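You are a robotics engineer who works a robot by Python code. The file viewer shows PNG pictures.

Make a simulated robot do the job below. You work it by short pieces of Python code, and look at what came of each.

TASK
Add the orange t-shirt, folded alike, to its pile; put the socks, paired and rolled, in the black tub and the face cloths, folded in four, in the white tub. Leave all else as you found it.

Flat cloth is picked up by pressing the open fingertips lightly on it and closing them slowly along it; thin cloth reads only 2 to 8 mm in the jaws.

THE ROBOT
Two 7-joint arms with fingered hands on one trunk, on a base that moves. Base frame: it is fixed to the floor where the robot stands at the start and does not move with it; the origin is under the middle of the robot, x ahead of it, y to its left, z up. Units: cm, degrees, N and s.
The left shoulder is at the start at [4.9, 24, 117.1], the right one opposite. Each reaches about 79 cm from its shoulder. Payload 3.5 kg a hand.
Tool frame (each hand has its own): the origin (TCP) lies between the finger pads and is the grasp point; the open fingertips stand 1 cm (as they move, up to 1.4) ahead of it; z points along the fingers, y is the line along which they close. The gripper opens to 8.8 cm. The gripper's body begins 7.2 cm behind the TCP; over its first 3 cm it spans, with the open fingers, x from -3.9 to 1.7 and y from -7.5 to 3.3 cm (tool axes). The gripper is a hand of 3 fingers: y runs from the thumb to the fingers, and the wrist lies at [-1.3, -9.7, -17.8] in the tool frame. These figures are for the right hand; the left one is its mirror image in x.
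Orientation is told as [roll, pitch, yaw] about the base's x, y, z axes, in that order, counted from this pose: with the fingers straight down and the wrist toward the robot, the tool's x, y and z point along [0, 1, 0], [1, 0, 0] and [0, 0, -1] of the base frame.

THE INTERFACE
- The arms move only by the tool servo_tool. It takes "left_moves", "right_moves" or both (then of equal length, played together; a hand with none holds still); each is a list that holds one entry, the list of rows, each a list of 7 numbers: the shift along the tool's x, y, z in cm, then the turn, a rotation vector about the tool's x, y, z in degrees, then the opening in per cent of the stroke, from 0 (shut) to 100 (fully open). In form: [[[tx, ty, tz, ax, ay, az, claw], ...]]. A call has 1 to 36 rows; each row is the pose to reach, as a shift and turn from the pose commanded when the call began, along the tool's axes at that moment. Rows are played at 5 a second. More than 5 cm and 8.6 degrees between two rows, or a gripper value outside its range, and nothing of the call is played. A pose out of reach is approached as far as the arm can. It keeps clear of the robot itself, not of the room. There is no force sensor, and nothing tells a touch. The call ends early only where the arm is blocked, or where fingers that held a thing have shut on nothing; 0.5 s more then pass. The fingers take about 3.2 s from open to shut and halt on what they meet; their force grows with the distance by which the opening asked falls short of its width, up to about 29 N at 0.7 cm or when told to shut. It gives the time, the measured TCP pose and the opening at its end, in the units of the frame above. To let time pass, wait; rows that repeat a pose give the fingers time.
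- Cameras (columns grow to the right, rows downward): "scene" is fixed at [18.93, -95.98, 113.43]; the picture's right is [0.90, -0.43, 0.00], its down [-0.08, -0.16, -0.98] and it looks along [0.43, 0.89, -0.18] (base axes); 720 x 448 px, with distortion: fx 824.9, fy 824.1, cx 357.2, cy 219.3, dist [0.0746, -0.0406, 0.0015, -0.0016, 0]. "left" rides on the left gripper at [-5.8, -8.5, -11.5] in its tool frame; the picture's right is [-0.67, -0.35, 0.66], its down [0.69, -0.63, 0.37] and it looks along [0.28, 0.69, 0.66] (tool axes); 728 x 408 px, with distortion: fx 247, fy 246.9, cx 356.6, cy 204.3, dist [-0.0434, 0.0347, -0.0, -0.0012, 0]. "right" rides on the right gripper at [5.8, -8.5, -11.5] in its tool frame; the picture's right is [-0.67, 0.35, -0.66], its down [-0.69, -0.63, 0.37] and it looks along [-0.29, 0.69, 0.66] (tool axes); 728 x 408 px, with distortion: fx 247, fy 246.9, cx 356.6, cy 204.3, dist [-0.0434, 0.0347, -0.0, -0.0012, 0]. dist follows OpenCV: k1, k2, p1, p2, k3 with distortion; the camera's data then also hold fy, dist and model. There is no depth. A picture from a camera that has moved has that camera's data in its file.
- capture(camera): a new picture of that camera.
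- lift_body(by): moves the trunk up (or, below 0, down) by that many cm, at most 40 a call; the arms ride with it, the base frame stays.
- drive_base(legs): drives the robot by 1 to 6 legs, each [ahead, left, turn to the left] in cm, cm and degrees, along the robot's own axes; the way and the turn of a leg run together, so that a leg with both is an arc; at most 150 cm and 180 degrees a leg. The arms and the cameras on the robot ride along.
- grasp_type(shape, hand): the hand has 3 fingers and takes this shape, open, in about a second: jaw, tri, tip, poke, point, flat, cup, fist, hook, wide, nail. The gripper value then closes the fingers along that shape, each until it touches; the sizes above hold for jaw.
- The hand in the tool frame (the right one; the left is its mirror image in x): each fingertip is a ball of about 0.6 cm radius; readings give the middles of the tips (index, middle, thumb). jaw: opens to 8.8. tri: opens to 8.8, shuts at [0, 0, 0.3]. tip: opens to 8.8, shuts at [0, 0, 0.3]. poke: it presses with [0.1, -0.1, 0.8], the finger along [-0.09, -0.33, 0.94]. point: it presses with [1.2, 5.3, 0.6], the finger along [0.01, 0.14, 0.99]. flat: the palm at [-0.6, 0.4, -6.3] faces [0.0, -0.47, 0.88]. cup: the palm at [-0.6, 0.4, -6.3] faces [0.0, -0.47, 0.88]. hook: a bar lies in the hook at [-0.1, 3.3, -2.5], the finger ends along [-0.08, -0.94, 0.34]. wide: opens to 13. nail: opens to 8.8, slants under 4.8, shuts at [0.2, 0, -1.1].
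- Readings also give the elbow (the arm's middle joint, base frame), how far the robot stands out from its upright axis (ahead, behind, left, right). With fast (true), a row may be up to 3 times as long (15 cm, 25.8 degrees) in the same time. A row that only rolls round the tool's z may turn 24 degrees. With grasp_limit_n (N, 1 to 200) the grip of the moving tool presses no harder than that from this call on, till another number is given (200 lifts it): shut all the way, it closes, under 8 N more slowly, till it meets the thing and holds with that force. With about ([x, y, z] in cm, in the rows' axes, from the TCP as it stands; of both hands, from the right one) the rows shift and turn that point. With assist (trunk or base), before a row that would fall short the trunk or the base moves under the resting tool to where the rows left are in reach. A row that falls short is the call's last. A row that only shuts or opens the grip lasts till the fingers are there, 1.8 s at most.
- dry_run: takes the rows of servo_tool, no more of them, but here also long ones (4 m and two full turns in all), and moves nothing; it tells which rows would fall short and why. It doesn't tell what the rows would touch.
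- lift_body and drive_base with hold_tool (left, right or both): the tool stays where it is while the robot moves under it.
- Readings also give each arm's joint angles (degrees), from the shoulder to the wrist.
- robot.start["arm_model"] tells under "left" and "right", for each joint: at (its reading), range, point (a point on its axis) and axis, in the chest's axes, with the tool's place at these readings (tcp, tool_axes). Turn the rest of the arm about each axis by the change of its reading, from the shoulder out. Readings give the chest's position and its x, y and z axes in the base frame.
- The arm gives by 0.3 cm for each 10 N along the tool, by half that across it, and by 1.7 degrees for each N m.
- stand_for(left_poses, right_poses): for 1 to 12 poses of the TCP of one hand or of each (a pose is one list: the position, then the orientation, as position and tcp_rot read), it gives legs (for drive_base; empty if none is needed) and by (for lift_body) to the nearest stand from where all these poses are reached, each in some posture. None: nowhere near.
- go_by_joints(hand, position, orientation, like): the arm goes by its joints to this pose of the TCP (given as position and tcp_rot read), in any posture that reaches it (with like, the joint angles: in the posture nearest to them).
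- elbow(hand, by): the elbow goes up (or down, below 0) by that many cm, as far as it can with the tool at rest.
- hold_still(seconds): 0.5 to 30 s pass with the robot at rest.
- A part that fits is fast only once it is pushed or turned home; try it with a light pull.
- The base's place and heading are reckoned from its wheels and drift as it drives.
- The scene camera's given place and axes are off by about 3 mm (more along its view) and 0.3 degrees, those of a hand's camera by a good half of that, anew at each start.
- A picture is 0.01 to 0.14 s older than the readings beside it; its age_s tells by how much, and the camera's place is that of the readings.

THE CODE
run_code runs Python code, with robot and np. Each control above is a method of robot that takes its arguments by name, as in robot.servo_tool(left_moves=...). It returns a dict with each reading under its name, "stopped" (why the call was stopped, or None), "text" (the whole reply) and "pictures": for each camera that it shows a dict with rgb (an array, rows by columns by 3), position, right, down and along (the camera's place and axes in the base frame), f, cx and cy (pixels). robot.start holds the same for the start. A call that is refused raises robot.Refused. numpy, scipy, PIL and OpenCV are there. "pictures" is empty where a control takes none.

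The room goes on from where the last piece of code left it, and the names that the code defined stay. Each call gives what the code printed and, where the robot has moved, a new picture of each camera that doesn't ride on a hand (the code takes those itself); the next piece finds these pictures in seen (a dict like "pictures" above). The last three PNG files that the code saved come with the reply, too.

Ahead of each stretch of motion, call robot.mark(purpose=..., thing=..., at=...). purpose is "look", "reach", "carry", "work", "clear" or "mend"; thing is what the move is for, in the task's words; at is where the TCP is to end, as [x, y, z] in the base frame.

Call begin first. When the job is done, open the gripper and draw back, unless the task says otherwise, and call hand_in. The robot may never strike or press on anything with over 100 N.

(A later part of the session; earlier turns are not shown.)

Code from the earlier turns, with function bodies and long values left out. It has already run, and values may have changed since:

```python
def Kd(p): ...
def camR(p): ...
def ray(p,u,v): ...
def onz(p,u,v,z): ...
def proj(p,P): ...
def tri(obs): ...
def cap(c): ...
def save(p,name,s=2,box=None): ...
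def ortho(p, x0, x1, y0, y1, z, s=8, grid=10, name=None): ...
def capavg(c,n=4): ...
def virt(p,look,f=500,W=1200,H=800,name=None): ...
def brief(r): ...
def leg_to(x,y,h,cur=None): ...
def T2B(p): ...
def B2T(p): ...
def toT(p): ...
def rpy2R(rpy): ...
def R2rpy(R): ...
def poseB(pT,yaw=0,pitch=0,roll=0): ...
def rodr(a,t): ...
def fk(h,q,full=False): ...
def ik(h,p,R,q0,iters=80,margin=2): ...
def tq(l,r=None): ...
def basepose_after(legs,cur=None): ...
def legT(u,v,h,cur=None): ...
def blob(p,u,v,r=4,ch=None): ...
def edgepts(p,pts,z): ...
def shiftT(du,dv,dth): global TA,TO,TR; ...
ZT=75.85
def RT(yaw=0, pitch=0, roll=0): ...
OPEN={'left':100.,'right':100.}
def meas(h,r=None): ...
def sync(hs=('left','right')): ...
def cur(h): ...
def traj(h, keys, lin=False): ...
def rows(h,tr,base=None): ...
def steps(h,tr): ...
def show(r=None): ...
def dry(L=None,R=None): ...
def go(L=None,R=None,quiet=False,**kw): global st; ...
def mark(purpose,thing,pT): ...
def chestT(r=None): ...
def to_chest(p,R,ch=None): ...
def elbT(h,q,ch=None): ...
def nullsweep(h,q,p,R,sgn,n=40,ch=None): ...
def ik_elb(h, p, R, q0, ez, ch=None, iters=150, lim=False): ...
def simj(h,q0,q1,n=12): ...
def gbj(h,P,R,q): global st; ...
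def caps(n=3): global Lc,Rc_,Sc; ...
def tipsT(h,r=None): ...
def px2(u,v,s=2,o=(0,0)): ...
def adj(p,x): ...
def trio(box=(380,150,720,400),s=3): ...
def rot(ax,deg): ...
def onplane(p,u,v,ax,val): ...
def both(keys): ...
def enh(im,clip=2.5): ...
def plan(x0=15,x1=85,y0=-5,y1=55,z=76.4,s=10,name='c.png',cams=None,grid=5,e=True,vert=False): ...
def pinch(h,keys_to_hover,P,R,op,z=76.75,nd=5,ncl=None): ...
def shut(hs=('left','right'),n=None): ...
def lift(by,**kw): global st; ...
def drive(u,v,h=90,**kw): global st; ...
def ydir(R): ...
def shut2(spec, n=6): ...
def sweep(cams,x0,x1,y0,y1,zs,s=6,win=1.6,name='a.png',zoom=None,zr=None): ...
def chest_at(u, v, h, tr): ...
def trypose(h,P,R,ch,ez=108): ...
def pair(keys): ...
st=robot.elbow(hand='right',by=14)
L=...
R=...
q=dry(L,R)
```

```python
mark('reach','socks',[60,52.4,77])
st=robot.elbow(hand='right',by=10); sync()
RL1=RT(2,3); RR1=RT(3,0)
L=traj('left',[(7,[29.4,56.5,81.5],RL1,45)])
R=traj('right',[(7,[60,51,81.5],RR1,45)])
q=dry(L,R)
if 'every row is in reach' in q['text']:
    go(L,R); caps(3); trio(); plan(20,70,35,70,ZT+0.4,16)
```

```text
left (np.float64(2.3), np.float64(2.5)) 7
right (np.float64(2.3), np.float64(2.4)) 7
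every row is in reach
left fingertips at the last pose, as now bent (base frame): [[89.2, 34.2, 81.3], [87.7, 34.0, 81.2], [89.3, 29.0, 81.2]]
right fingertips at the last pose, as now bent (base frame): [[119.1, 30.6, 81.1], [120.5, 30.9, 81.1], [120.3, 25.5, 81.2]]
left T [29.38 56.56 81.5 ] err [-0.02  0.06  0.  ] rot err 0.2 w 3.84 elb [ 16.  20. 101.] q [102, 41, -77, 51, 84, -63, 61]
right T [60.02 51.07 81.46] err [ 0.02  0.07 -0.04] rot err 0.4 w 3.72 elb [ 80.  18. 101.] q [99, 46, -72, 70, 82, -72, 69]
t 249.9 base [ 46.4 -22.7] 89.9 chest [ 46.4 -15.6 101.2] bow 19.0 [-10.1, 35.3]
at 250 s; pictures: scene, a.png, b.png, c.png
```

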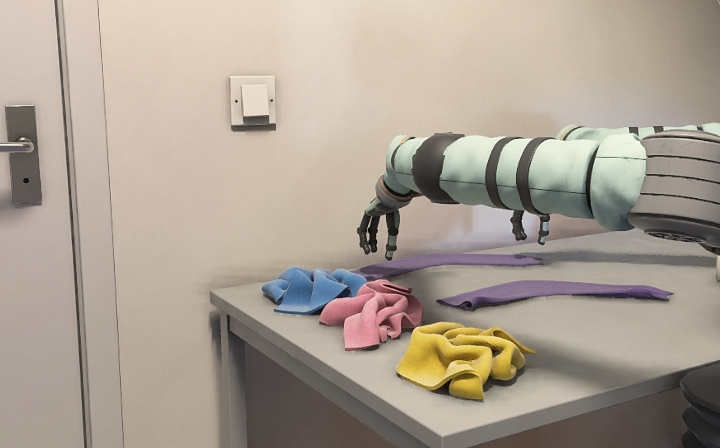

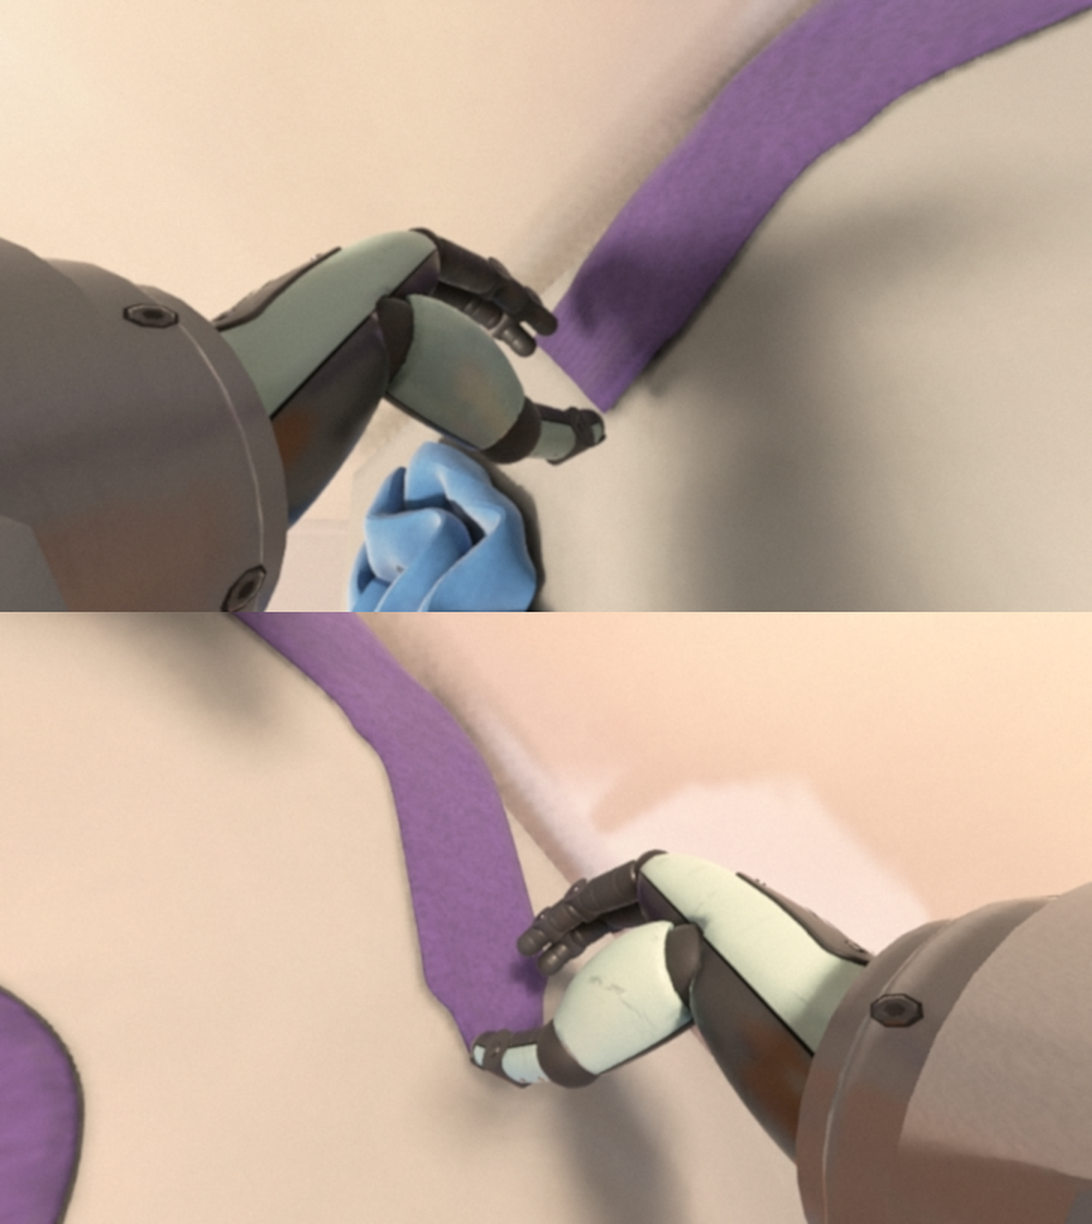

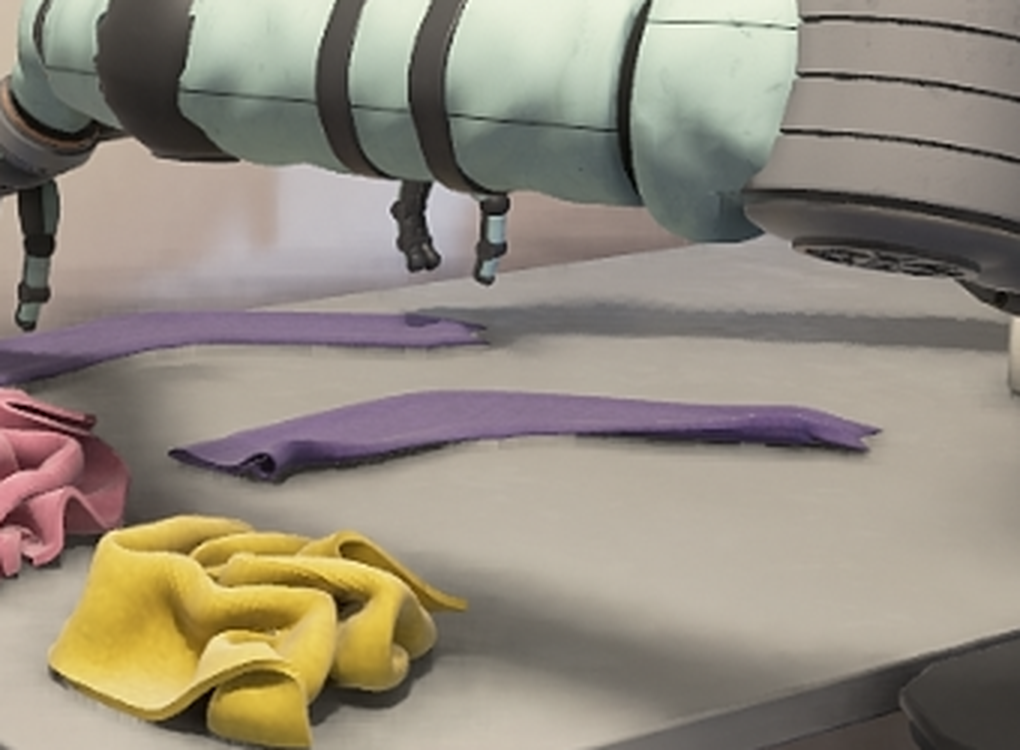

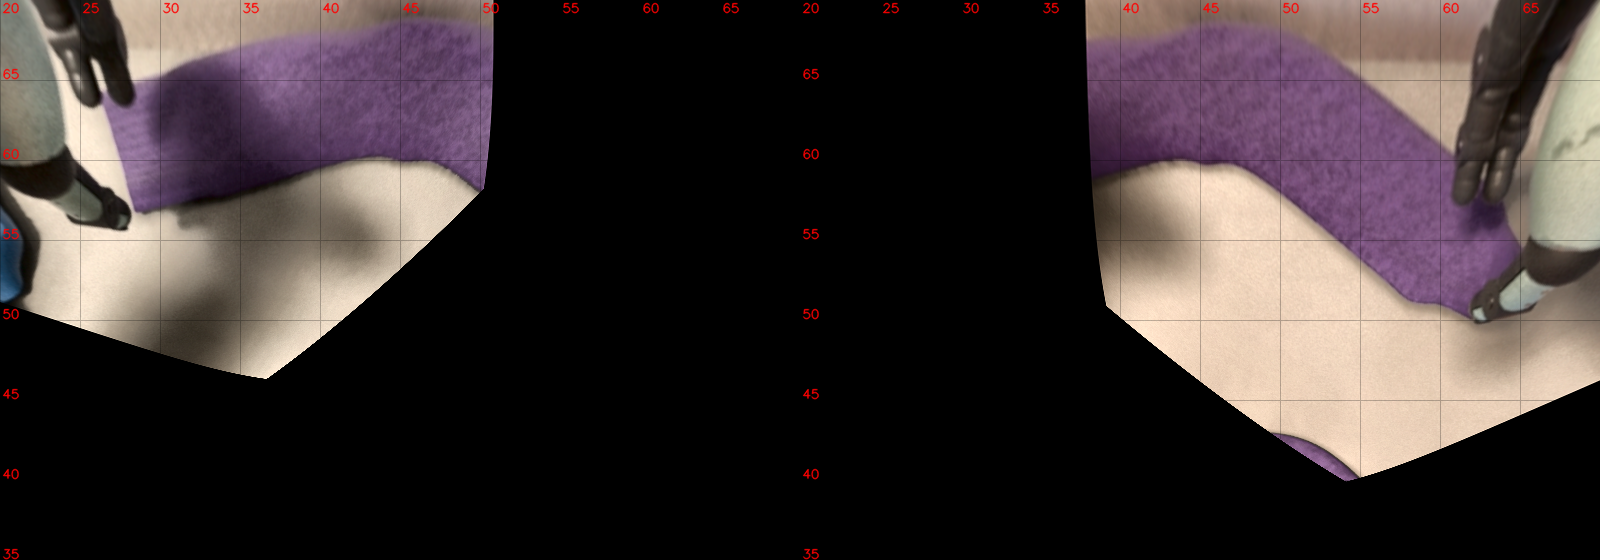

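```python
RL1=RT(6,2); RR1=RT(7,0)
L=traj('left',[(3,[30.6,58.6,78.3],RL1,45),(5,[30.6,58.6,76.85],RL1,45)])
R=traj('right',[(3,[59.9,52.5,78.3],RR1,45),(5,[59.9,52.5,76.85],RR1,45)])
q=dry(L,R)
if 'every row is in reach' in q['text']:
    go(L,R)
    go(traj('left',[(7,None,None,0)]),traj('right',[(7,None,None,0)]),grasp_limit_n=12)
    mark('carry','socks',[33.3,35.8,79])
    go(traj('left',[(6,[31.6,54,82],RT(2,4),0)]),traj('right',[(6,[60.3,46.3,82],RT(3,4),0)]))
    caps(3); trio()
```

```text
left (np.float64(1.7), np.float64(1.4)) 5
right (np.float64(1.4), np.float64(1.3)) 5
every row is in reach
left fingertips at the last pose, as now bent (base frame): [[90.1, 36.3, 76.6], [88.6, 36.1, 76.5], [90.5, 31.1, 76.6]]
right fingertips at the last pose, as now bent (base frame): [[118.7, 32.0, 76.5], [120.1, 32.4, 76.5], [120.2, 27.0, 76.6]]
left T [30.68 58.83 77.06] err [0.08 0.23 0.21] rot err 0.2 w 3.86 elb [23. 20. 98.] q [101, 26, -76, 25, 84, -58, 51]
right T [59.97 52.52 77.06] err [0.07 0.02 0.21] rot err 0.2 w 3.78 elb [78. 19. 98.] q [96, 42, -74, 62, 80, -63, 59]
t 251.3 base [ 46.4 -22.7] 89.9 chest [ 46.4 -15.7 101. ] bow 19.0 [-10.1, 35.3]
left T [30.69 58.89 77.01] err [0.09 0.29 0.16] rot err 0.1 w 1.01 elb [23. 20. 98.] q [101, 26, -76, 25, 84, -58, 51]
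right T [59.95 52.57 76.94] err [0.05 0.07 0.09] rot err 0.1 w 1.09 elb [78. 19. 98.] q [96, 42, -74, 61, 81, -63, 59]
t 253.4 base [ 46.4 -22.7] 89.9 chest [ 46.4 -15.7 101. ] bow 19.0 [-10.1, 35.3]
left T [31.58 53.97 82.  ] err [-0.02 -0.03  0.  ] rot err 0.5 w 0.84 elb [ 14.  19. 103.] q [104, 45, -82, 64, 81, -66, 73]
right T [60.4  46.34 81.96] err [ 0.1   0.04 -0.04] rot err 0.4 w 1.01 elb [ 84.  17. 102.] q [97, 55, -74, 90, 76, -74, 83]
t 255.1 base [ 46.4 -22.7] 89.9 chest [ 46.4 -15.6 101. ] bow 19.1 [-10.1, 35.3]
at 255 s; pictures: scene, a.png, b.png
```

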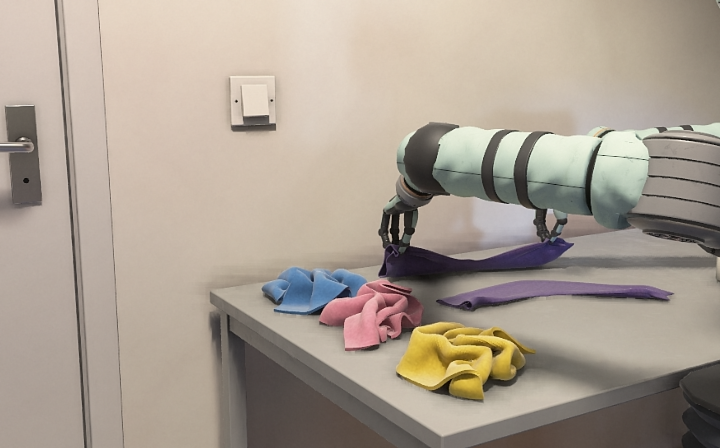

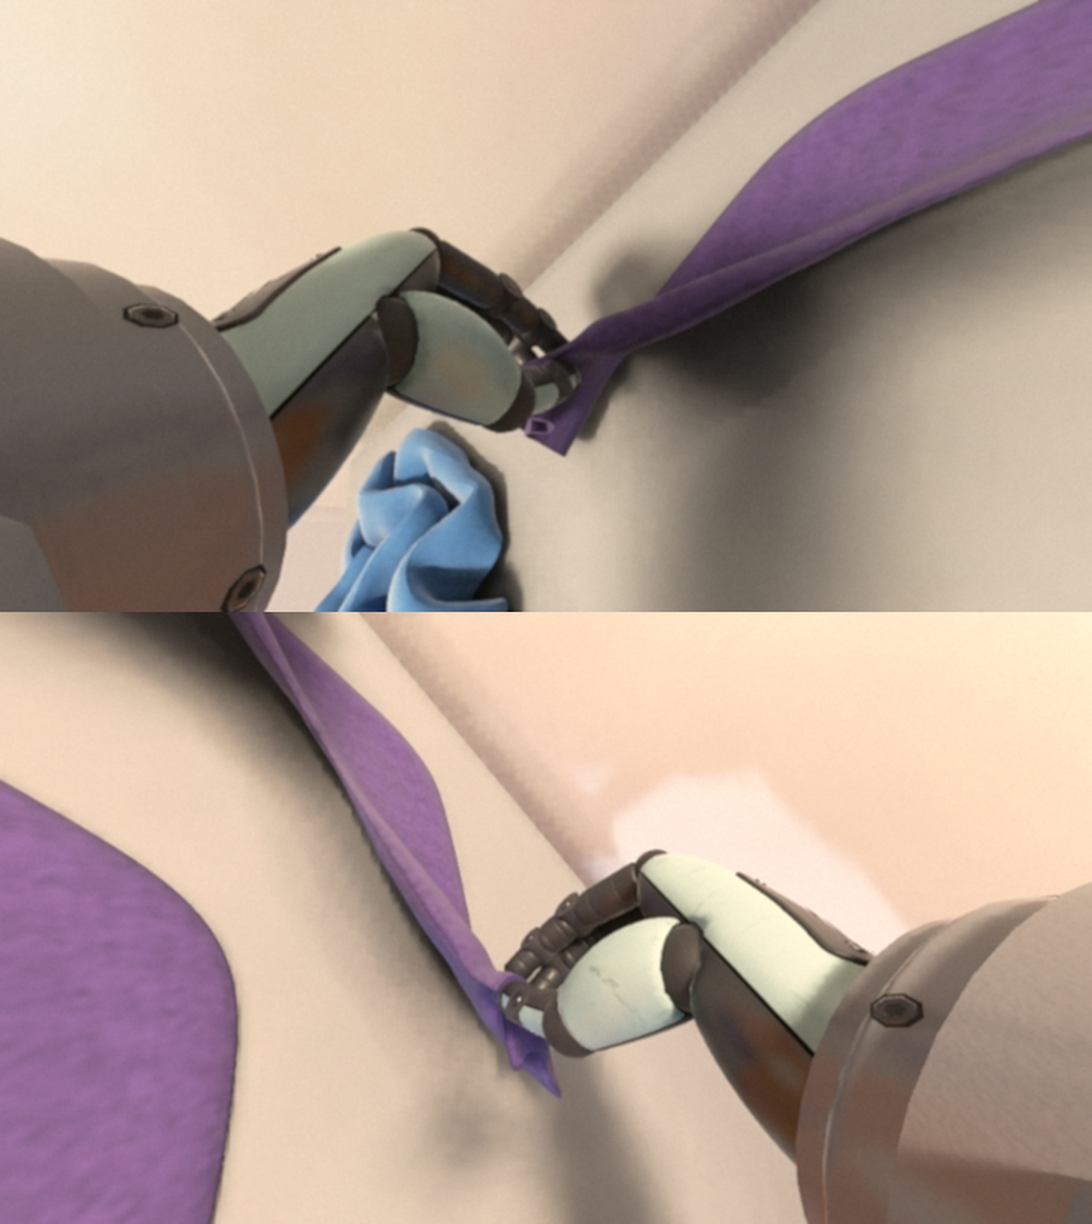

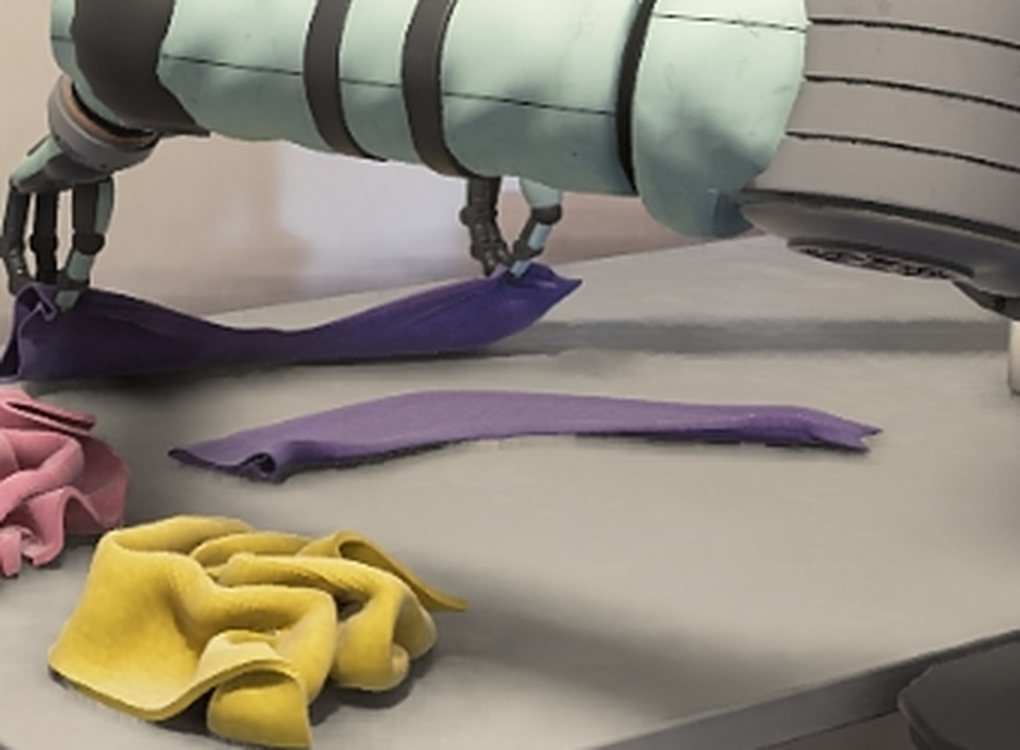

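```python
lift(7); drive(46.4,-31,90); show()
L=traj('left',[(5,[33.2,41.5,87],RT(-6,14),0)]); R=traj('right',[(5,[60.8,31.5,87],RT(-4,14),0)])
q=dry(L,R)
if 'every row is in reach' in q['text']:
    go(L,R); caps(3); trio(); plan(20,75,15,55,ZT+0.4,14)
```

```text
left T [31.46 45.8  88.87] err [0. 0. 0.] rot err 0.0 w 0.84 elb [ 19.   8. 104.] q [86, 28, -46, 44, 62, -73, 55]
right T [60.24 38.12 88.87] err [0. 0. 0.] rot err 0.0 w 1.01 elb [ 81.   6. 103.] q [79, 42, -54, 78, 68, -81, 72]
t 258.5 base [ 46.1 -31.3] 89.7 chest [ 46.4 -27.3 109.1] bow 12.4 [-17.1, 28.3]
left (np.float64(1.0), np.float64(2.6)) 5
right (np.float64(1.4), np.float64(2.5)) 5
every row is in reach
left fingertips at the last pose, as now bent (base frame): [[94.3, 17.6, 87.0], [92.9, 17.6, 87.1], [94.0, 16.3, 86.9]]
right fingertips at the last pose, as now bent (base frame): [[121.5, 9.6, 87.1], [122.9, 9.5, 87.1], [121.9, 8.3, 87.0]]
left T [33.15 41.37 87.03] err [-0.05 -0.13  0.03] rot err 0.1 w 0.84 elb [13.  5. 99.] q [72, 38, -47, 75, 51, -69, 64]
right T [60.77 31.49 87.08] err [-0.03 -0.01  0.08] rot err 0.3 w 0.98 elb [ 86.   2. 100.] q [69, 49, -55, 104, 52, -92, 99]
t 260.0 base [ 46.1 -31.2] 89.7 chest [ 46.4 -27.3 109.1] bow 12.4 [-17.1, 28.3]
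at 260 s; pictures: scene, a.png, b.png, c.png
```

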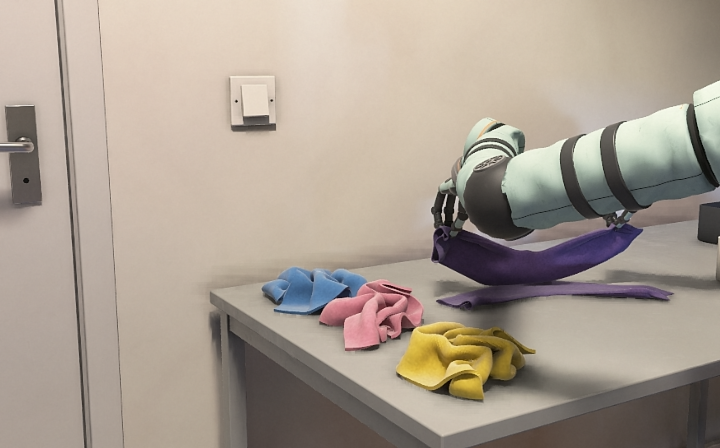

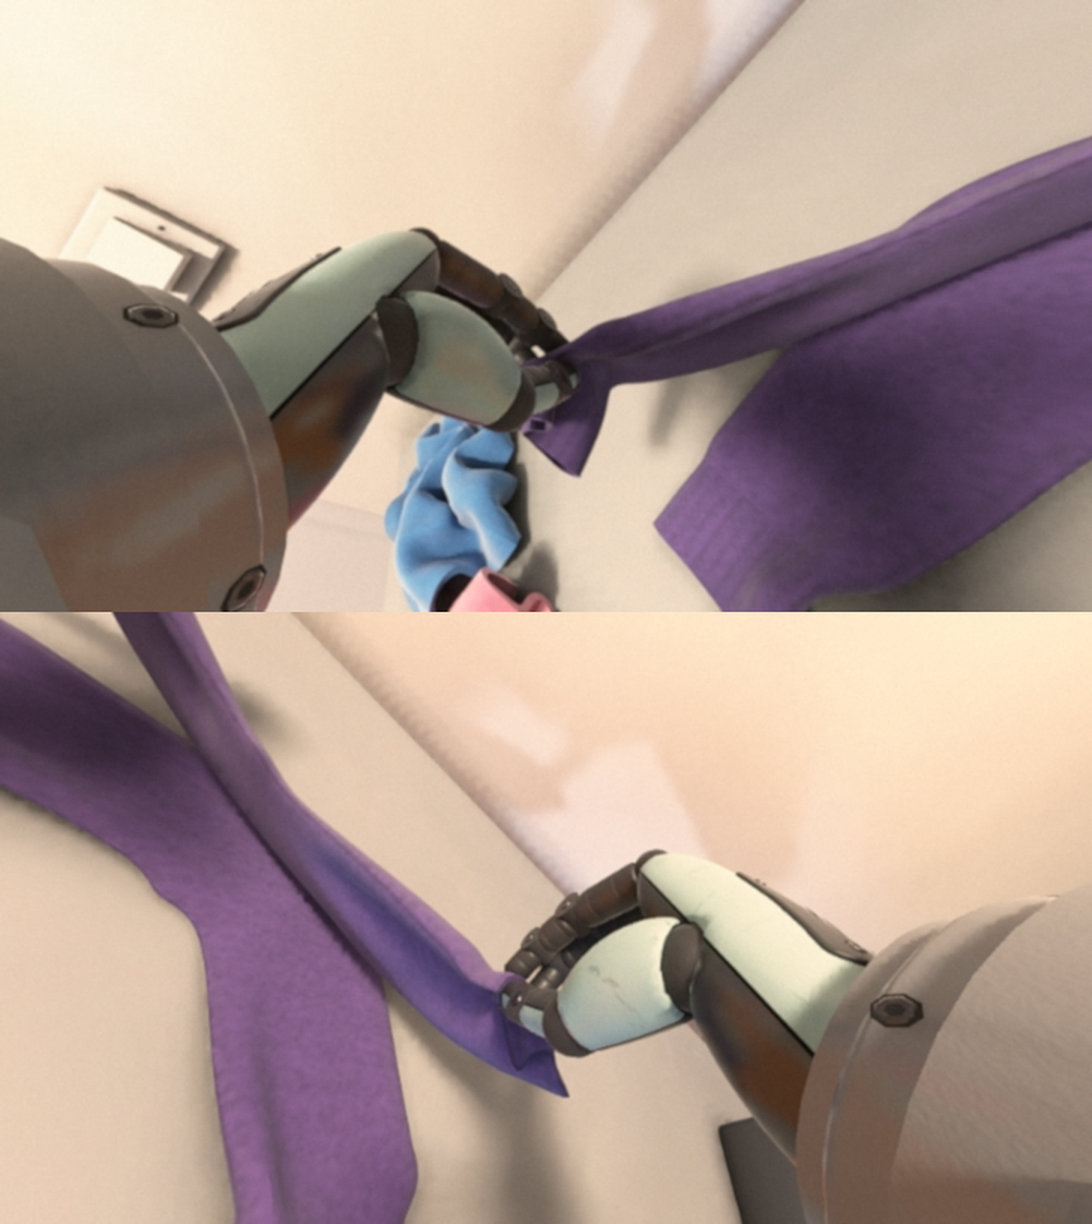

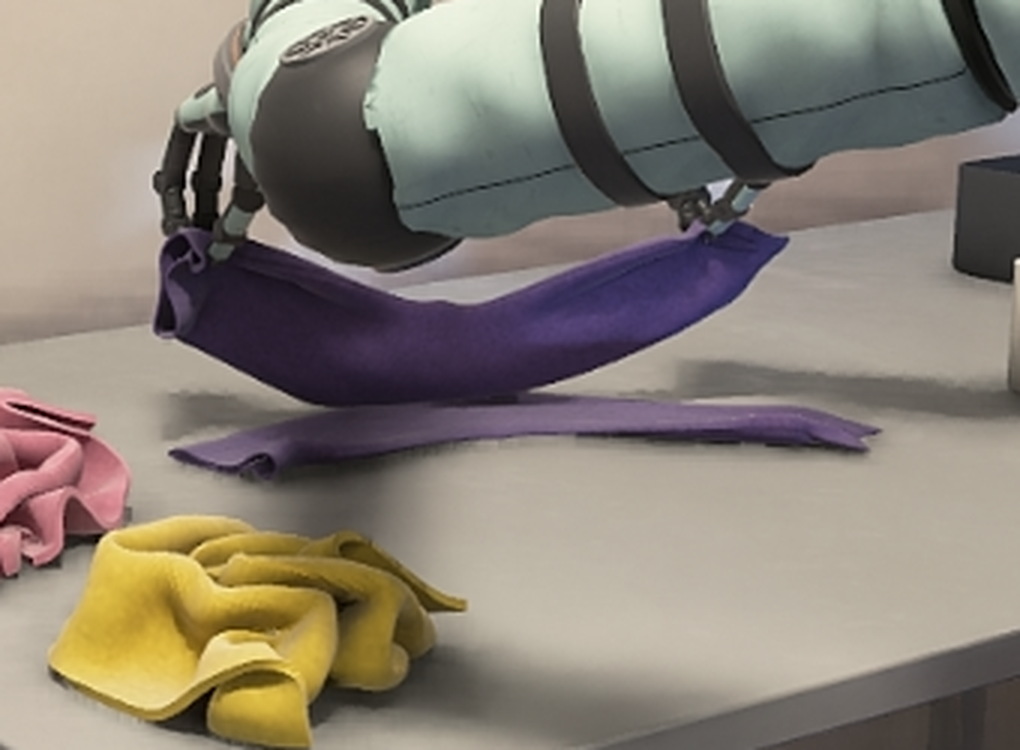

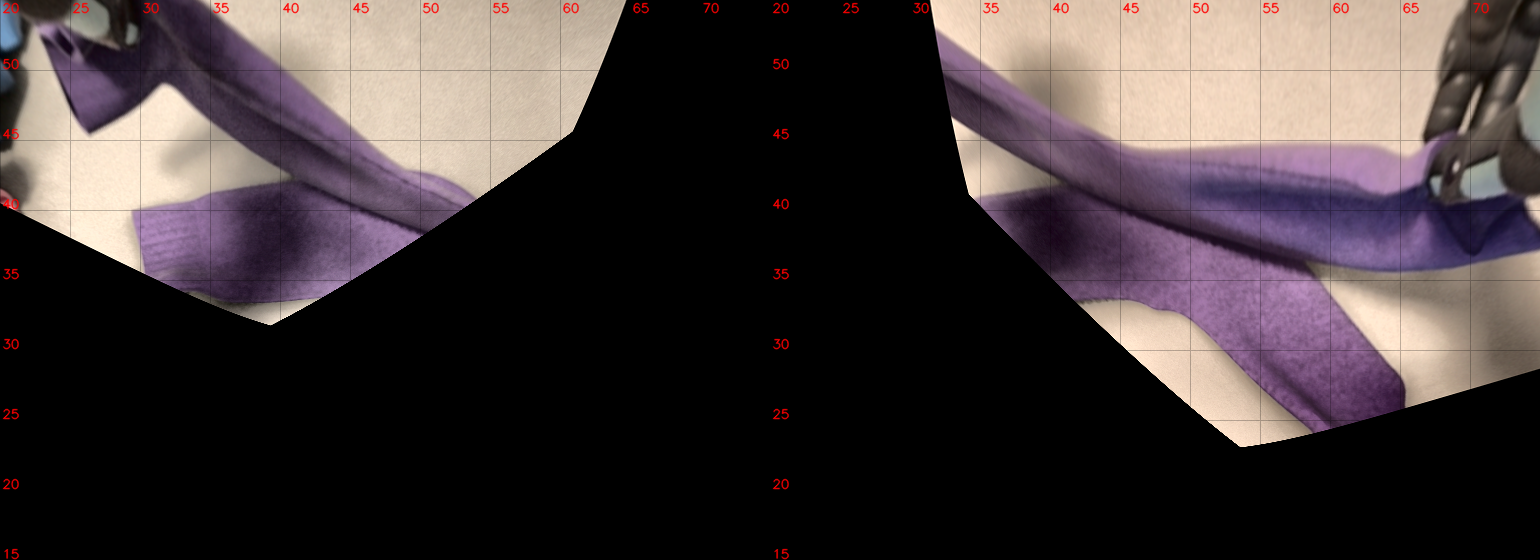

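```python
L=traj('left',[(5,[33.7,39.4,82.4],RT(-6,30),0)]); R=traj('right',[(5,[61.4,29.6,82.4],RT(-2,26),0)])
go(L,R); caps(3); trio(); plan(20,75,15,55,ZT+0.4,14)
```

```text
left T [33.69 39.34 82.43] err [-0.01 -0.06  0.03] rot err 0.1 w 0.81 elb [11.  1. 93.] q [59, 37, -47, 85, 17, -57, 79]
right T [61.36 29.57 82.52] err [-0.04 -0.03  0.12] rot err 0.1 w 0.98 elb [87. -1. 96.] q [59, 50, -60, 110, 27, -85, 106]
t 262.7 base [ 46.1 -31.2] 89.7 chest [ 46.4 -27.3 109.1] bow 12.3 [-17.1, 28.3]
at 263 s; pictures: scene, a.png, b.png, c.png
```

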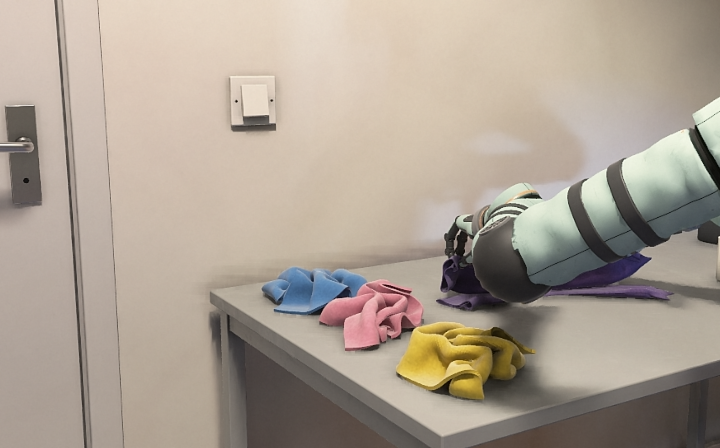

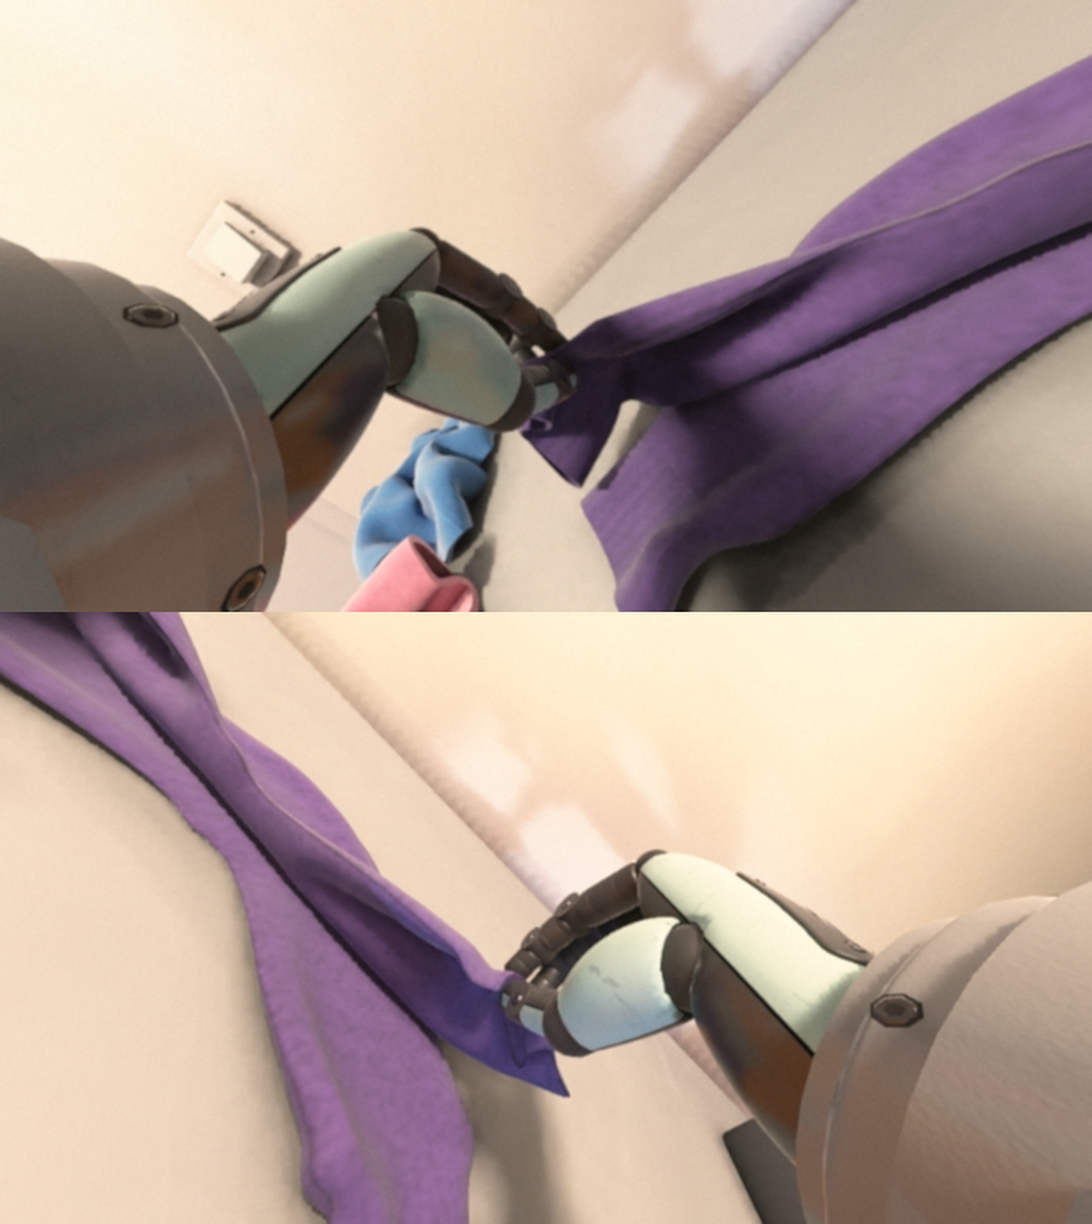

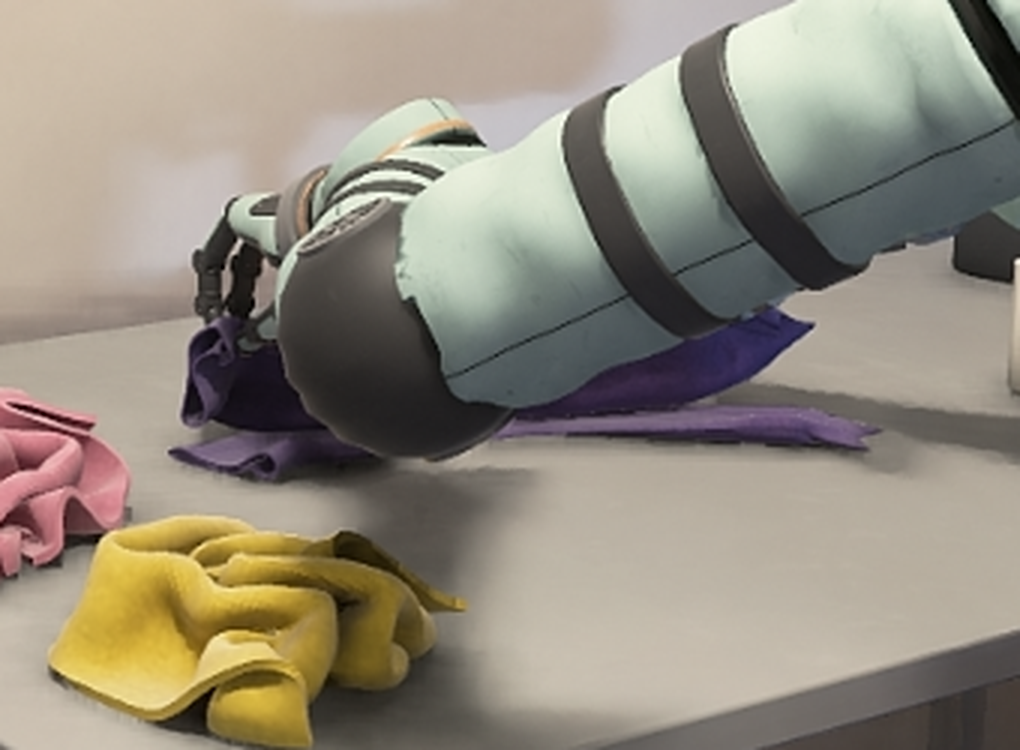

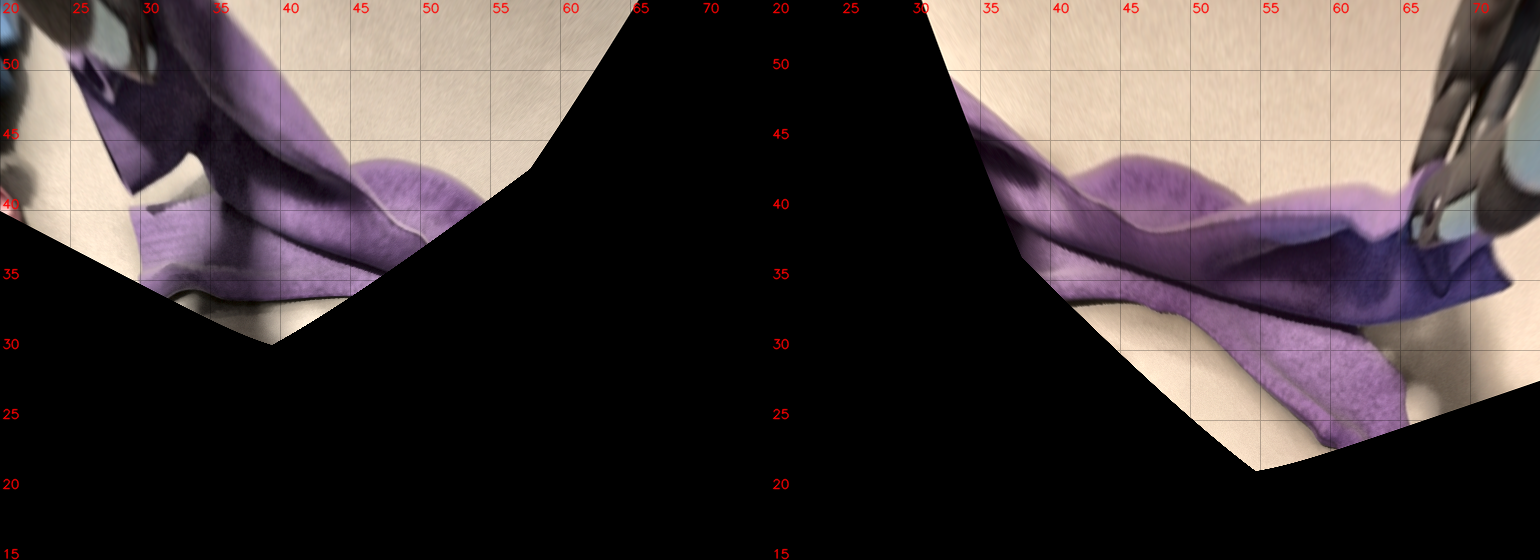

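```python
L=traj('left',[(2,[33.6,39.0,81.0],RT(-7,30),0),(6,[33.4,35.5,78.9],RT(-8,30),0)]); R=traj('right',[(2,[61.2,28.6,81.0],RT(-4,26),0),(6,[60.3,24.6,79.0],RT(-6,26),0)])
if go(L,R):
    mark('clear','socks',[30,36,94])
    L=traj('left',[(3,[33.4,35.3,79.1],RT(-8,27),24),(7,[33,34.5,85],RT(-12,10),40),(13,[31,33,94],RT(-35,-12),45)])
    R=traj('right',[(3,[60.3,24.5,79.3],RT(-6,23),24),(7,[61,24,85],RT(5,8),40),(13,[63,22,90],RT(35,-6),45)])
    q=dry(L,R)
    if 'every row is in reach' in q['text']:
        go(L,R); caps(3); trio(); plan(20,75,12,52,ZT+0.8,14)
```

```text
left T [33.34 35.38 78.92] err [-0.06 -0.12  0.02] rot err 0.3 w 0.81 elb [ 9. -2. 91.] q [51, 39, -47, 92, 11, -56, 81]
right T [60.3  24.47 79.1 ] err [ 0.   -0.13  0.1 ] rot err 0.1 w 0.98 elb [87. -3. 92.] q [51, 45, -60, 116, 22, -97, 114]
t 264.4 base [ 46.1 -31.2] 89.7 chest [ 46.4 -27.4 109.1] bow 12.3 [-17.1, 28.3]
left (np.float64(1.9), np.float64(5.3)) 13
right (np.float64(1.9), np.float64(5.5)) 13
every row is in reach
left fingertips at the last pose, as now bent (base frame): [[93.1, 8.5, 93.6], [91.8, 9.2, 93.7], [92.2, 7.6, 94.1]]
right fingertips at the last pose, as now bent (base frame): [[123.9, -0.3, 89.8], [125.1, 0.5, 89.8], [125.0, -0.9, 90.1]]
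left T [31.04 32.88 94.12] err [ 0.04 -0.12  0.12] rot err 0.2 w 3.86 elb [ 10.   6. 107.] q [85, 47, -49, 75, 105, -96, 36]
right T [62.94 21.91 90.12] err [-0.06 -0.09  0.12] rot err 0.3 w 3.89 elb [ 92.  -1. 105.] q [70, 65, -49, 112, 95, -83, 51]
t 267.5 base [ 46.1 -31.2] 89.7 chest [ 46.4 -27.3 109.1] bow 12.4 [-17.1, 28.3]
at 268 s; pictures: scene, a.png, b.png, c.png
```

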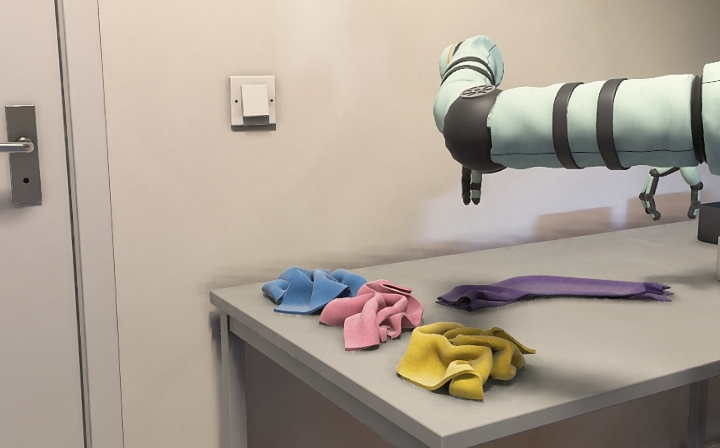

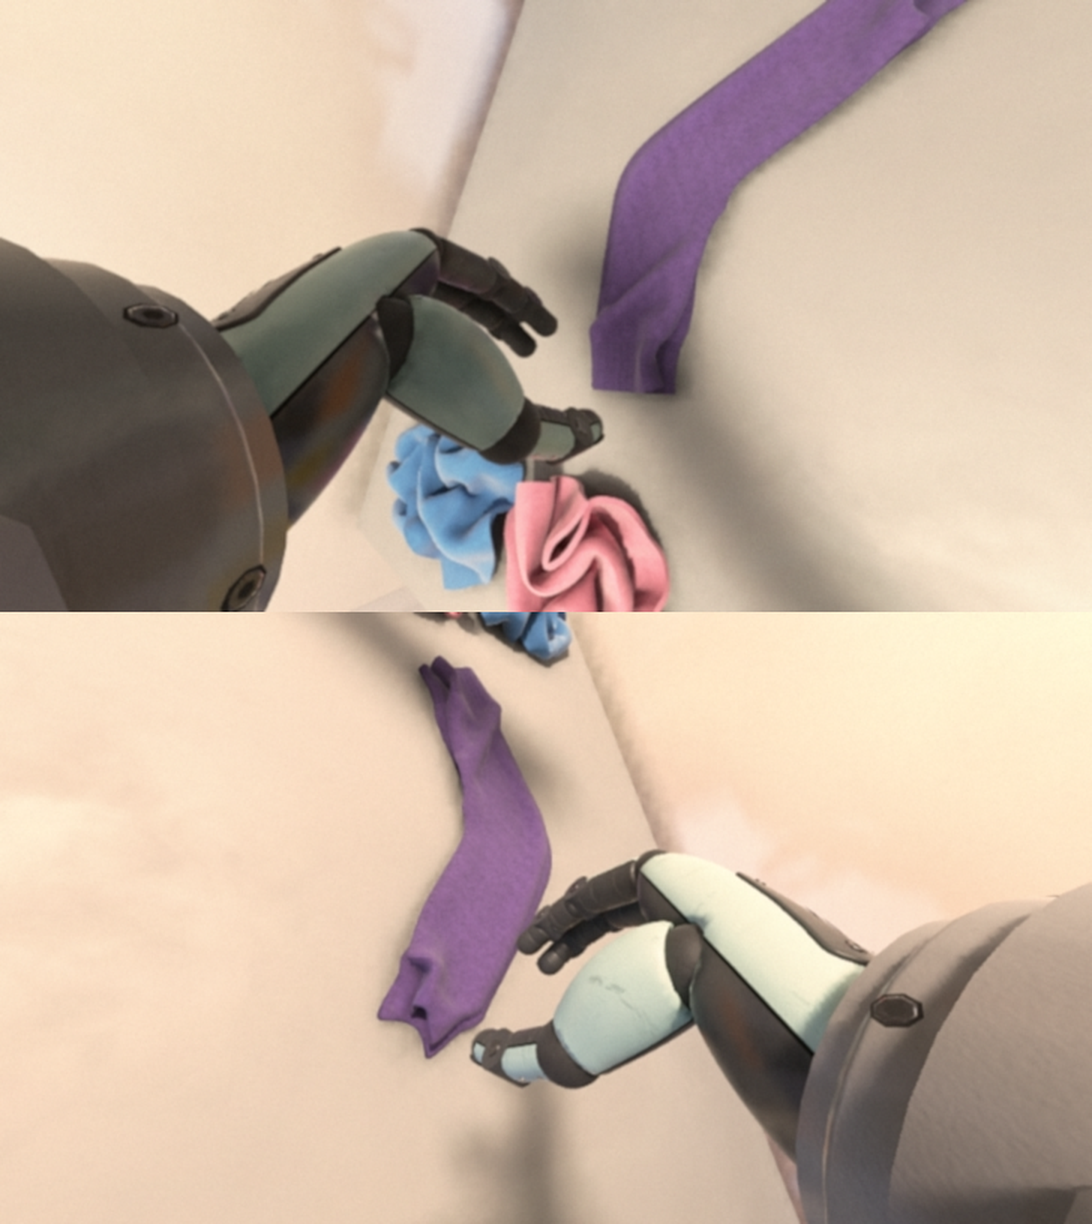

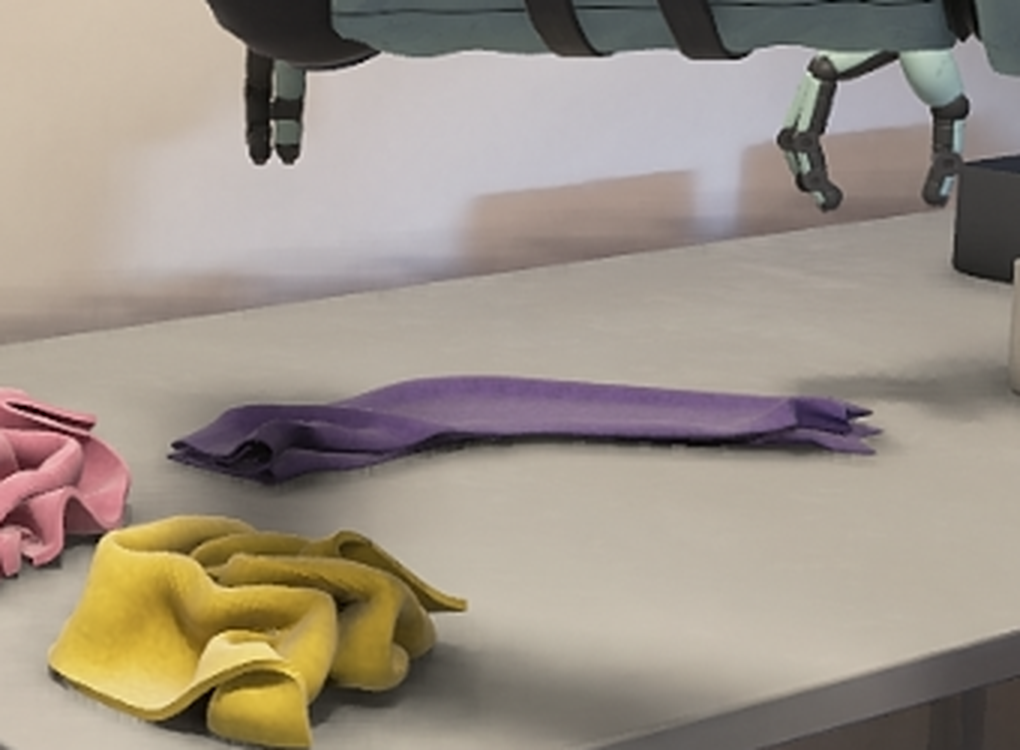

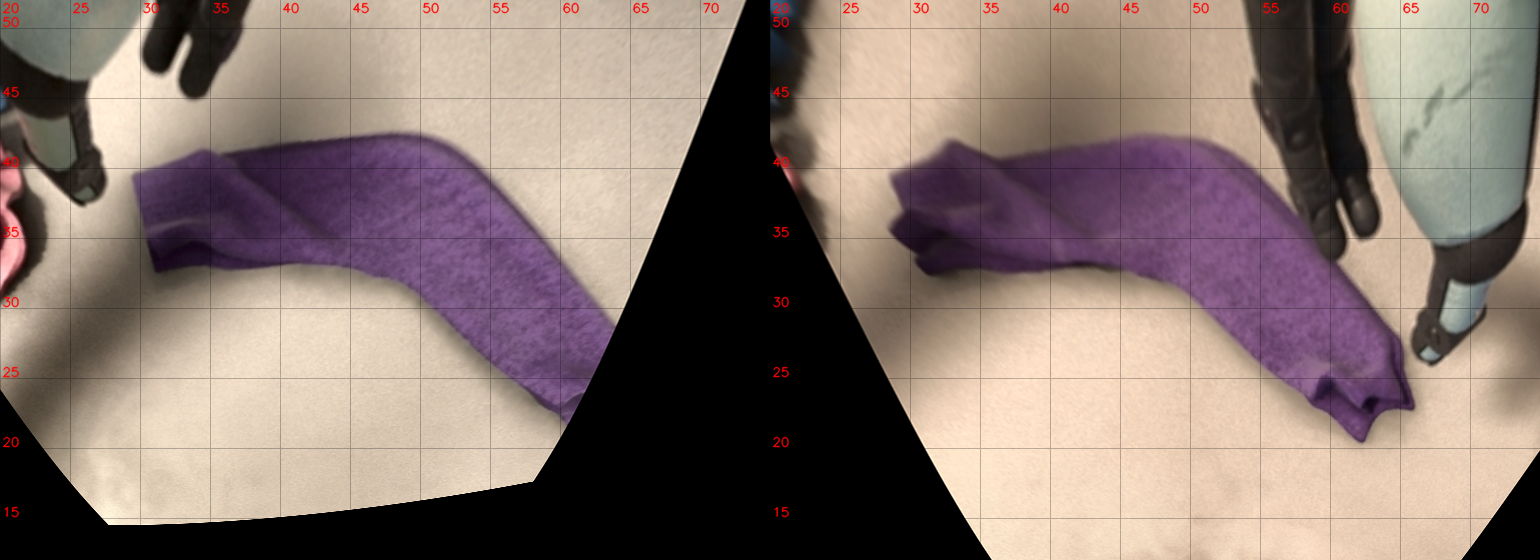

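```python
def dvec(yaw): return np.array([-np.sin(np.radians(yaw)),np.cos(np.radians(yaw)),0])
poses=[([62.7,24.2,77.3],42,10),([59.5,27,80],42,-65),([60,25,78],42,30),([57,27,81],48,-65),([55,28,79],65,30),([52,30,82],70,-65),([50,30,79],85,30),([46,30,82],85,-65)]
for b in [(40,-23,90,-8),(42,-24,105,-8),(36,-23,100,-8)]:
    ch=chest_at(*b); print(b)
    for P,y,p in poses: print('  ',P,y,p,trypose('right',P,RT(y,p),ch,110))
```

```text
(40, -23, 90, -8)
   [62.7, 24.2, 77.3] 42 10 [75, 84, -96, 120, 27, -17, 65] e0.0 elb[ 90.   1. 110.] wr(body)[ 38. -32.  -8.]
   [59.5, 27, 80] 42 -65 [102, 34, -111, 63, 146, -106, 35] e0.0 elb[ 68.  17. 110.] wr(body)[ 57. -12.  -0.]
   [60, 25, 78] 42 30 [82, 79, -115, 119, -56, -36, 154] e0.0 elb[ 89.   3. 110.] wr(body)[ 36. -33. -13.]
   [57, 27, 81] 48 -65 [102, 31, -107, 64, 145, -109, 35] e0.0 elb[ 66.  17. 110.] wr(body)[56. -9.  1.]
   [55, 28, 79] 65 30 [88, 70, -114, 103, 49, 28, 14] e0.0 elb[ 85.   8. 110.] wr(body)[ 44. -31. -10.]
   [52, 30, 82] 70 -65 [106, 19, -109, 55, 141, -110, 18] e0.0 elb[ 60.  17. 110.] wr(body)[56. -1.  2.]
   [50, 30, 79] 85 30 [96, 54, -121, 83, -134, -49, -123] e0.0 elb[ 79.  13. 110.] wr(body)[ 52. -27.  -8.]
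   [46, 30, 82] 85 -65 [109, 9, -111, 51, 140, -107, 8] e0.0 elb[ 54.  16. 110.] wr(body)[53.  6.  1.]
(42, -24, 105, -8)
   [62.7, 24.2, 77.3] 42 10 [16, 98, -41, 128, 22, -20, 70] e0.0 elb[ 91.   2. 110.] wr(body)[ 30. -39. -10.]
   [59.5, 27, 80] 42 -65 [93, 58, -101, 82, 139, -106, 46] e0.0 elb[ 71.  20. 110.] wr(body)[ 54. -26.  -1.]
   [60, 25, 78] 42 30 [43, 97, -82, 127, -56, -38, 150] e0.0 elb[ 90.   5. 110.] wr(body)[ 28. -39. -15.]
   [57, 27, 81] 48 -65 [94, 54, -99, 82, 139, -110, 46] e0.0 elb[ 70.  21. 110.] wr(body)[ 54. -22.   0.]
   [55, 28, 79] 65 30 [66, 90, -96, 113, 54, 25, 6] e0.0 elb[ 87.   9. 110.] wr(body)[ 36. -40. -12.]
   [52, 30, 82] 70 -65 [98, 43, -100, 76, 135, -113, 33] e0.0 elb[ 64.  22. 110.] wr(body)[ 55. -15.   1.]
   [50, 30, 79] 85 30 [84, 77, -111, 96, 19, 41, 31] e0.0 elb[ 81.  15. 110.] wr(body)[ 45. -38. -10.]
   [46, 30, 82] 85 -65 [101, 33, -101, 72, 133, -112, 25] e0.0 elb[ 58.  21. 110.] wr(body)[54. -7.  1.]
(36, -23, 100, -8)
   [62.7, 24.2, 77.3] 42 10 [10, 97, -34, 122, 53, -11, 31] e0.0 elb[ 87.  -2. 110.] wr(body)[ 31. -42.  -9.]
   [59.5, 27, 80] 42 -65 [93, 59, -101, 81, 137, -107, 41] e0.0 elb[ 70.  18. 110.] wr(body)[ 54. -27.  -1.]
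   [60, 25, 78] 42 30 [32, 98, -68, 121, -78, -29, 166] e0.0 elb[ 86.  -0. 110.] wr(body)[ 29. -42. -14.]
   [57, 27, 81] 48 -65 [93, 56, -99, 83, 136, -111, 42] e0.0 elb[ 68.  19. 110.] wr(body)[ 53. -23.   0.]
   [55, 28, 79] 65 30 [66, 90, -95, 108, 32, 31, 23] e0.0 elb[ 84.   6. 110.] wr(body)[ 38. -42. -11.]
   [52, 30, 82] 70 -65 [97, 46, -99, 79, 132, -113, 30] e0.0 elb[ 63.  20. 110.] wr(body)[ 54. -15.   1.]
   [50, 30, 79] 85 30 [85, 76, -112, 92, -144, -49, -121] e0.0 elb[ 78.  13. 110.] wr(body)[ 46. -40. -10.]
   [46, 30, 82] 85 -65 [100, 37, -99, 79, 129, -113, 24] e0.0 elb[ 58.  21. 110.] wr(body)[52. -8.  1.]
at 268 s; pictures: none, as the robot has not moved
```

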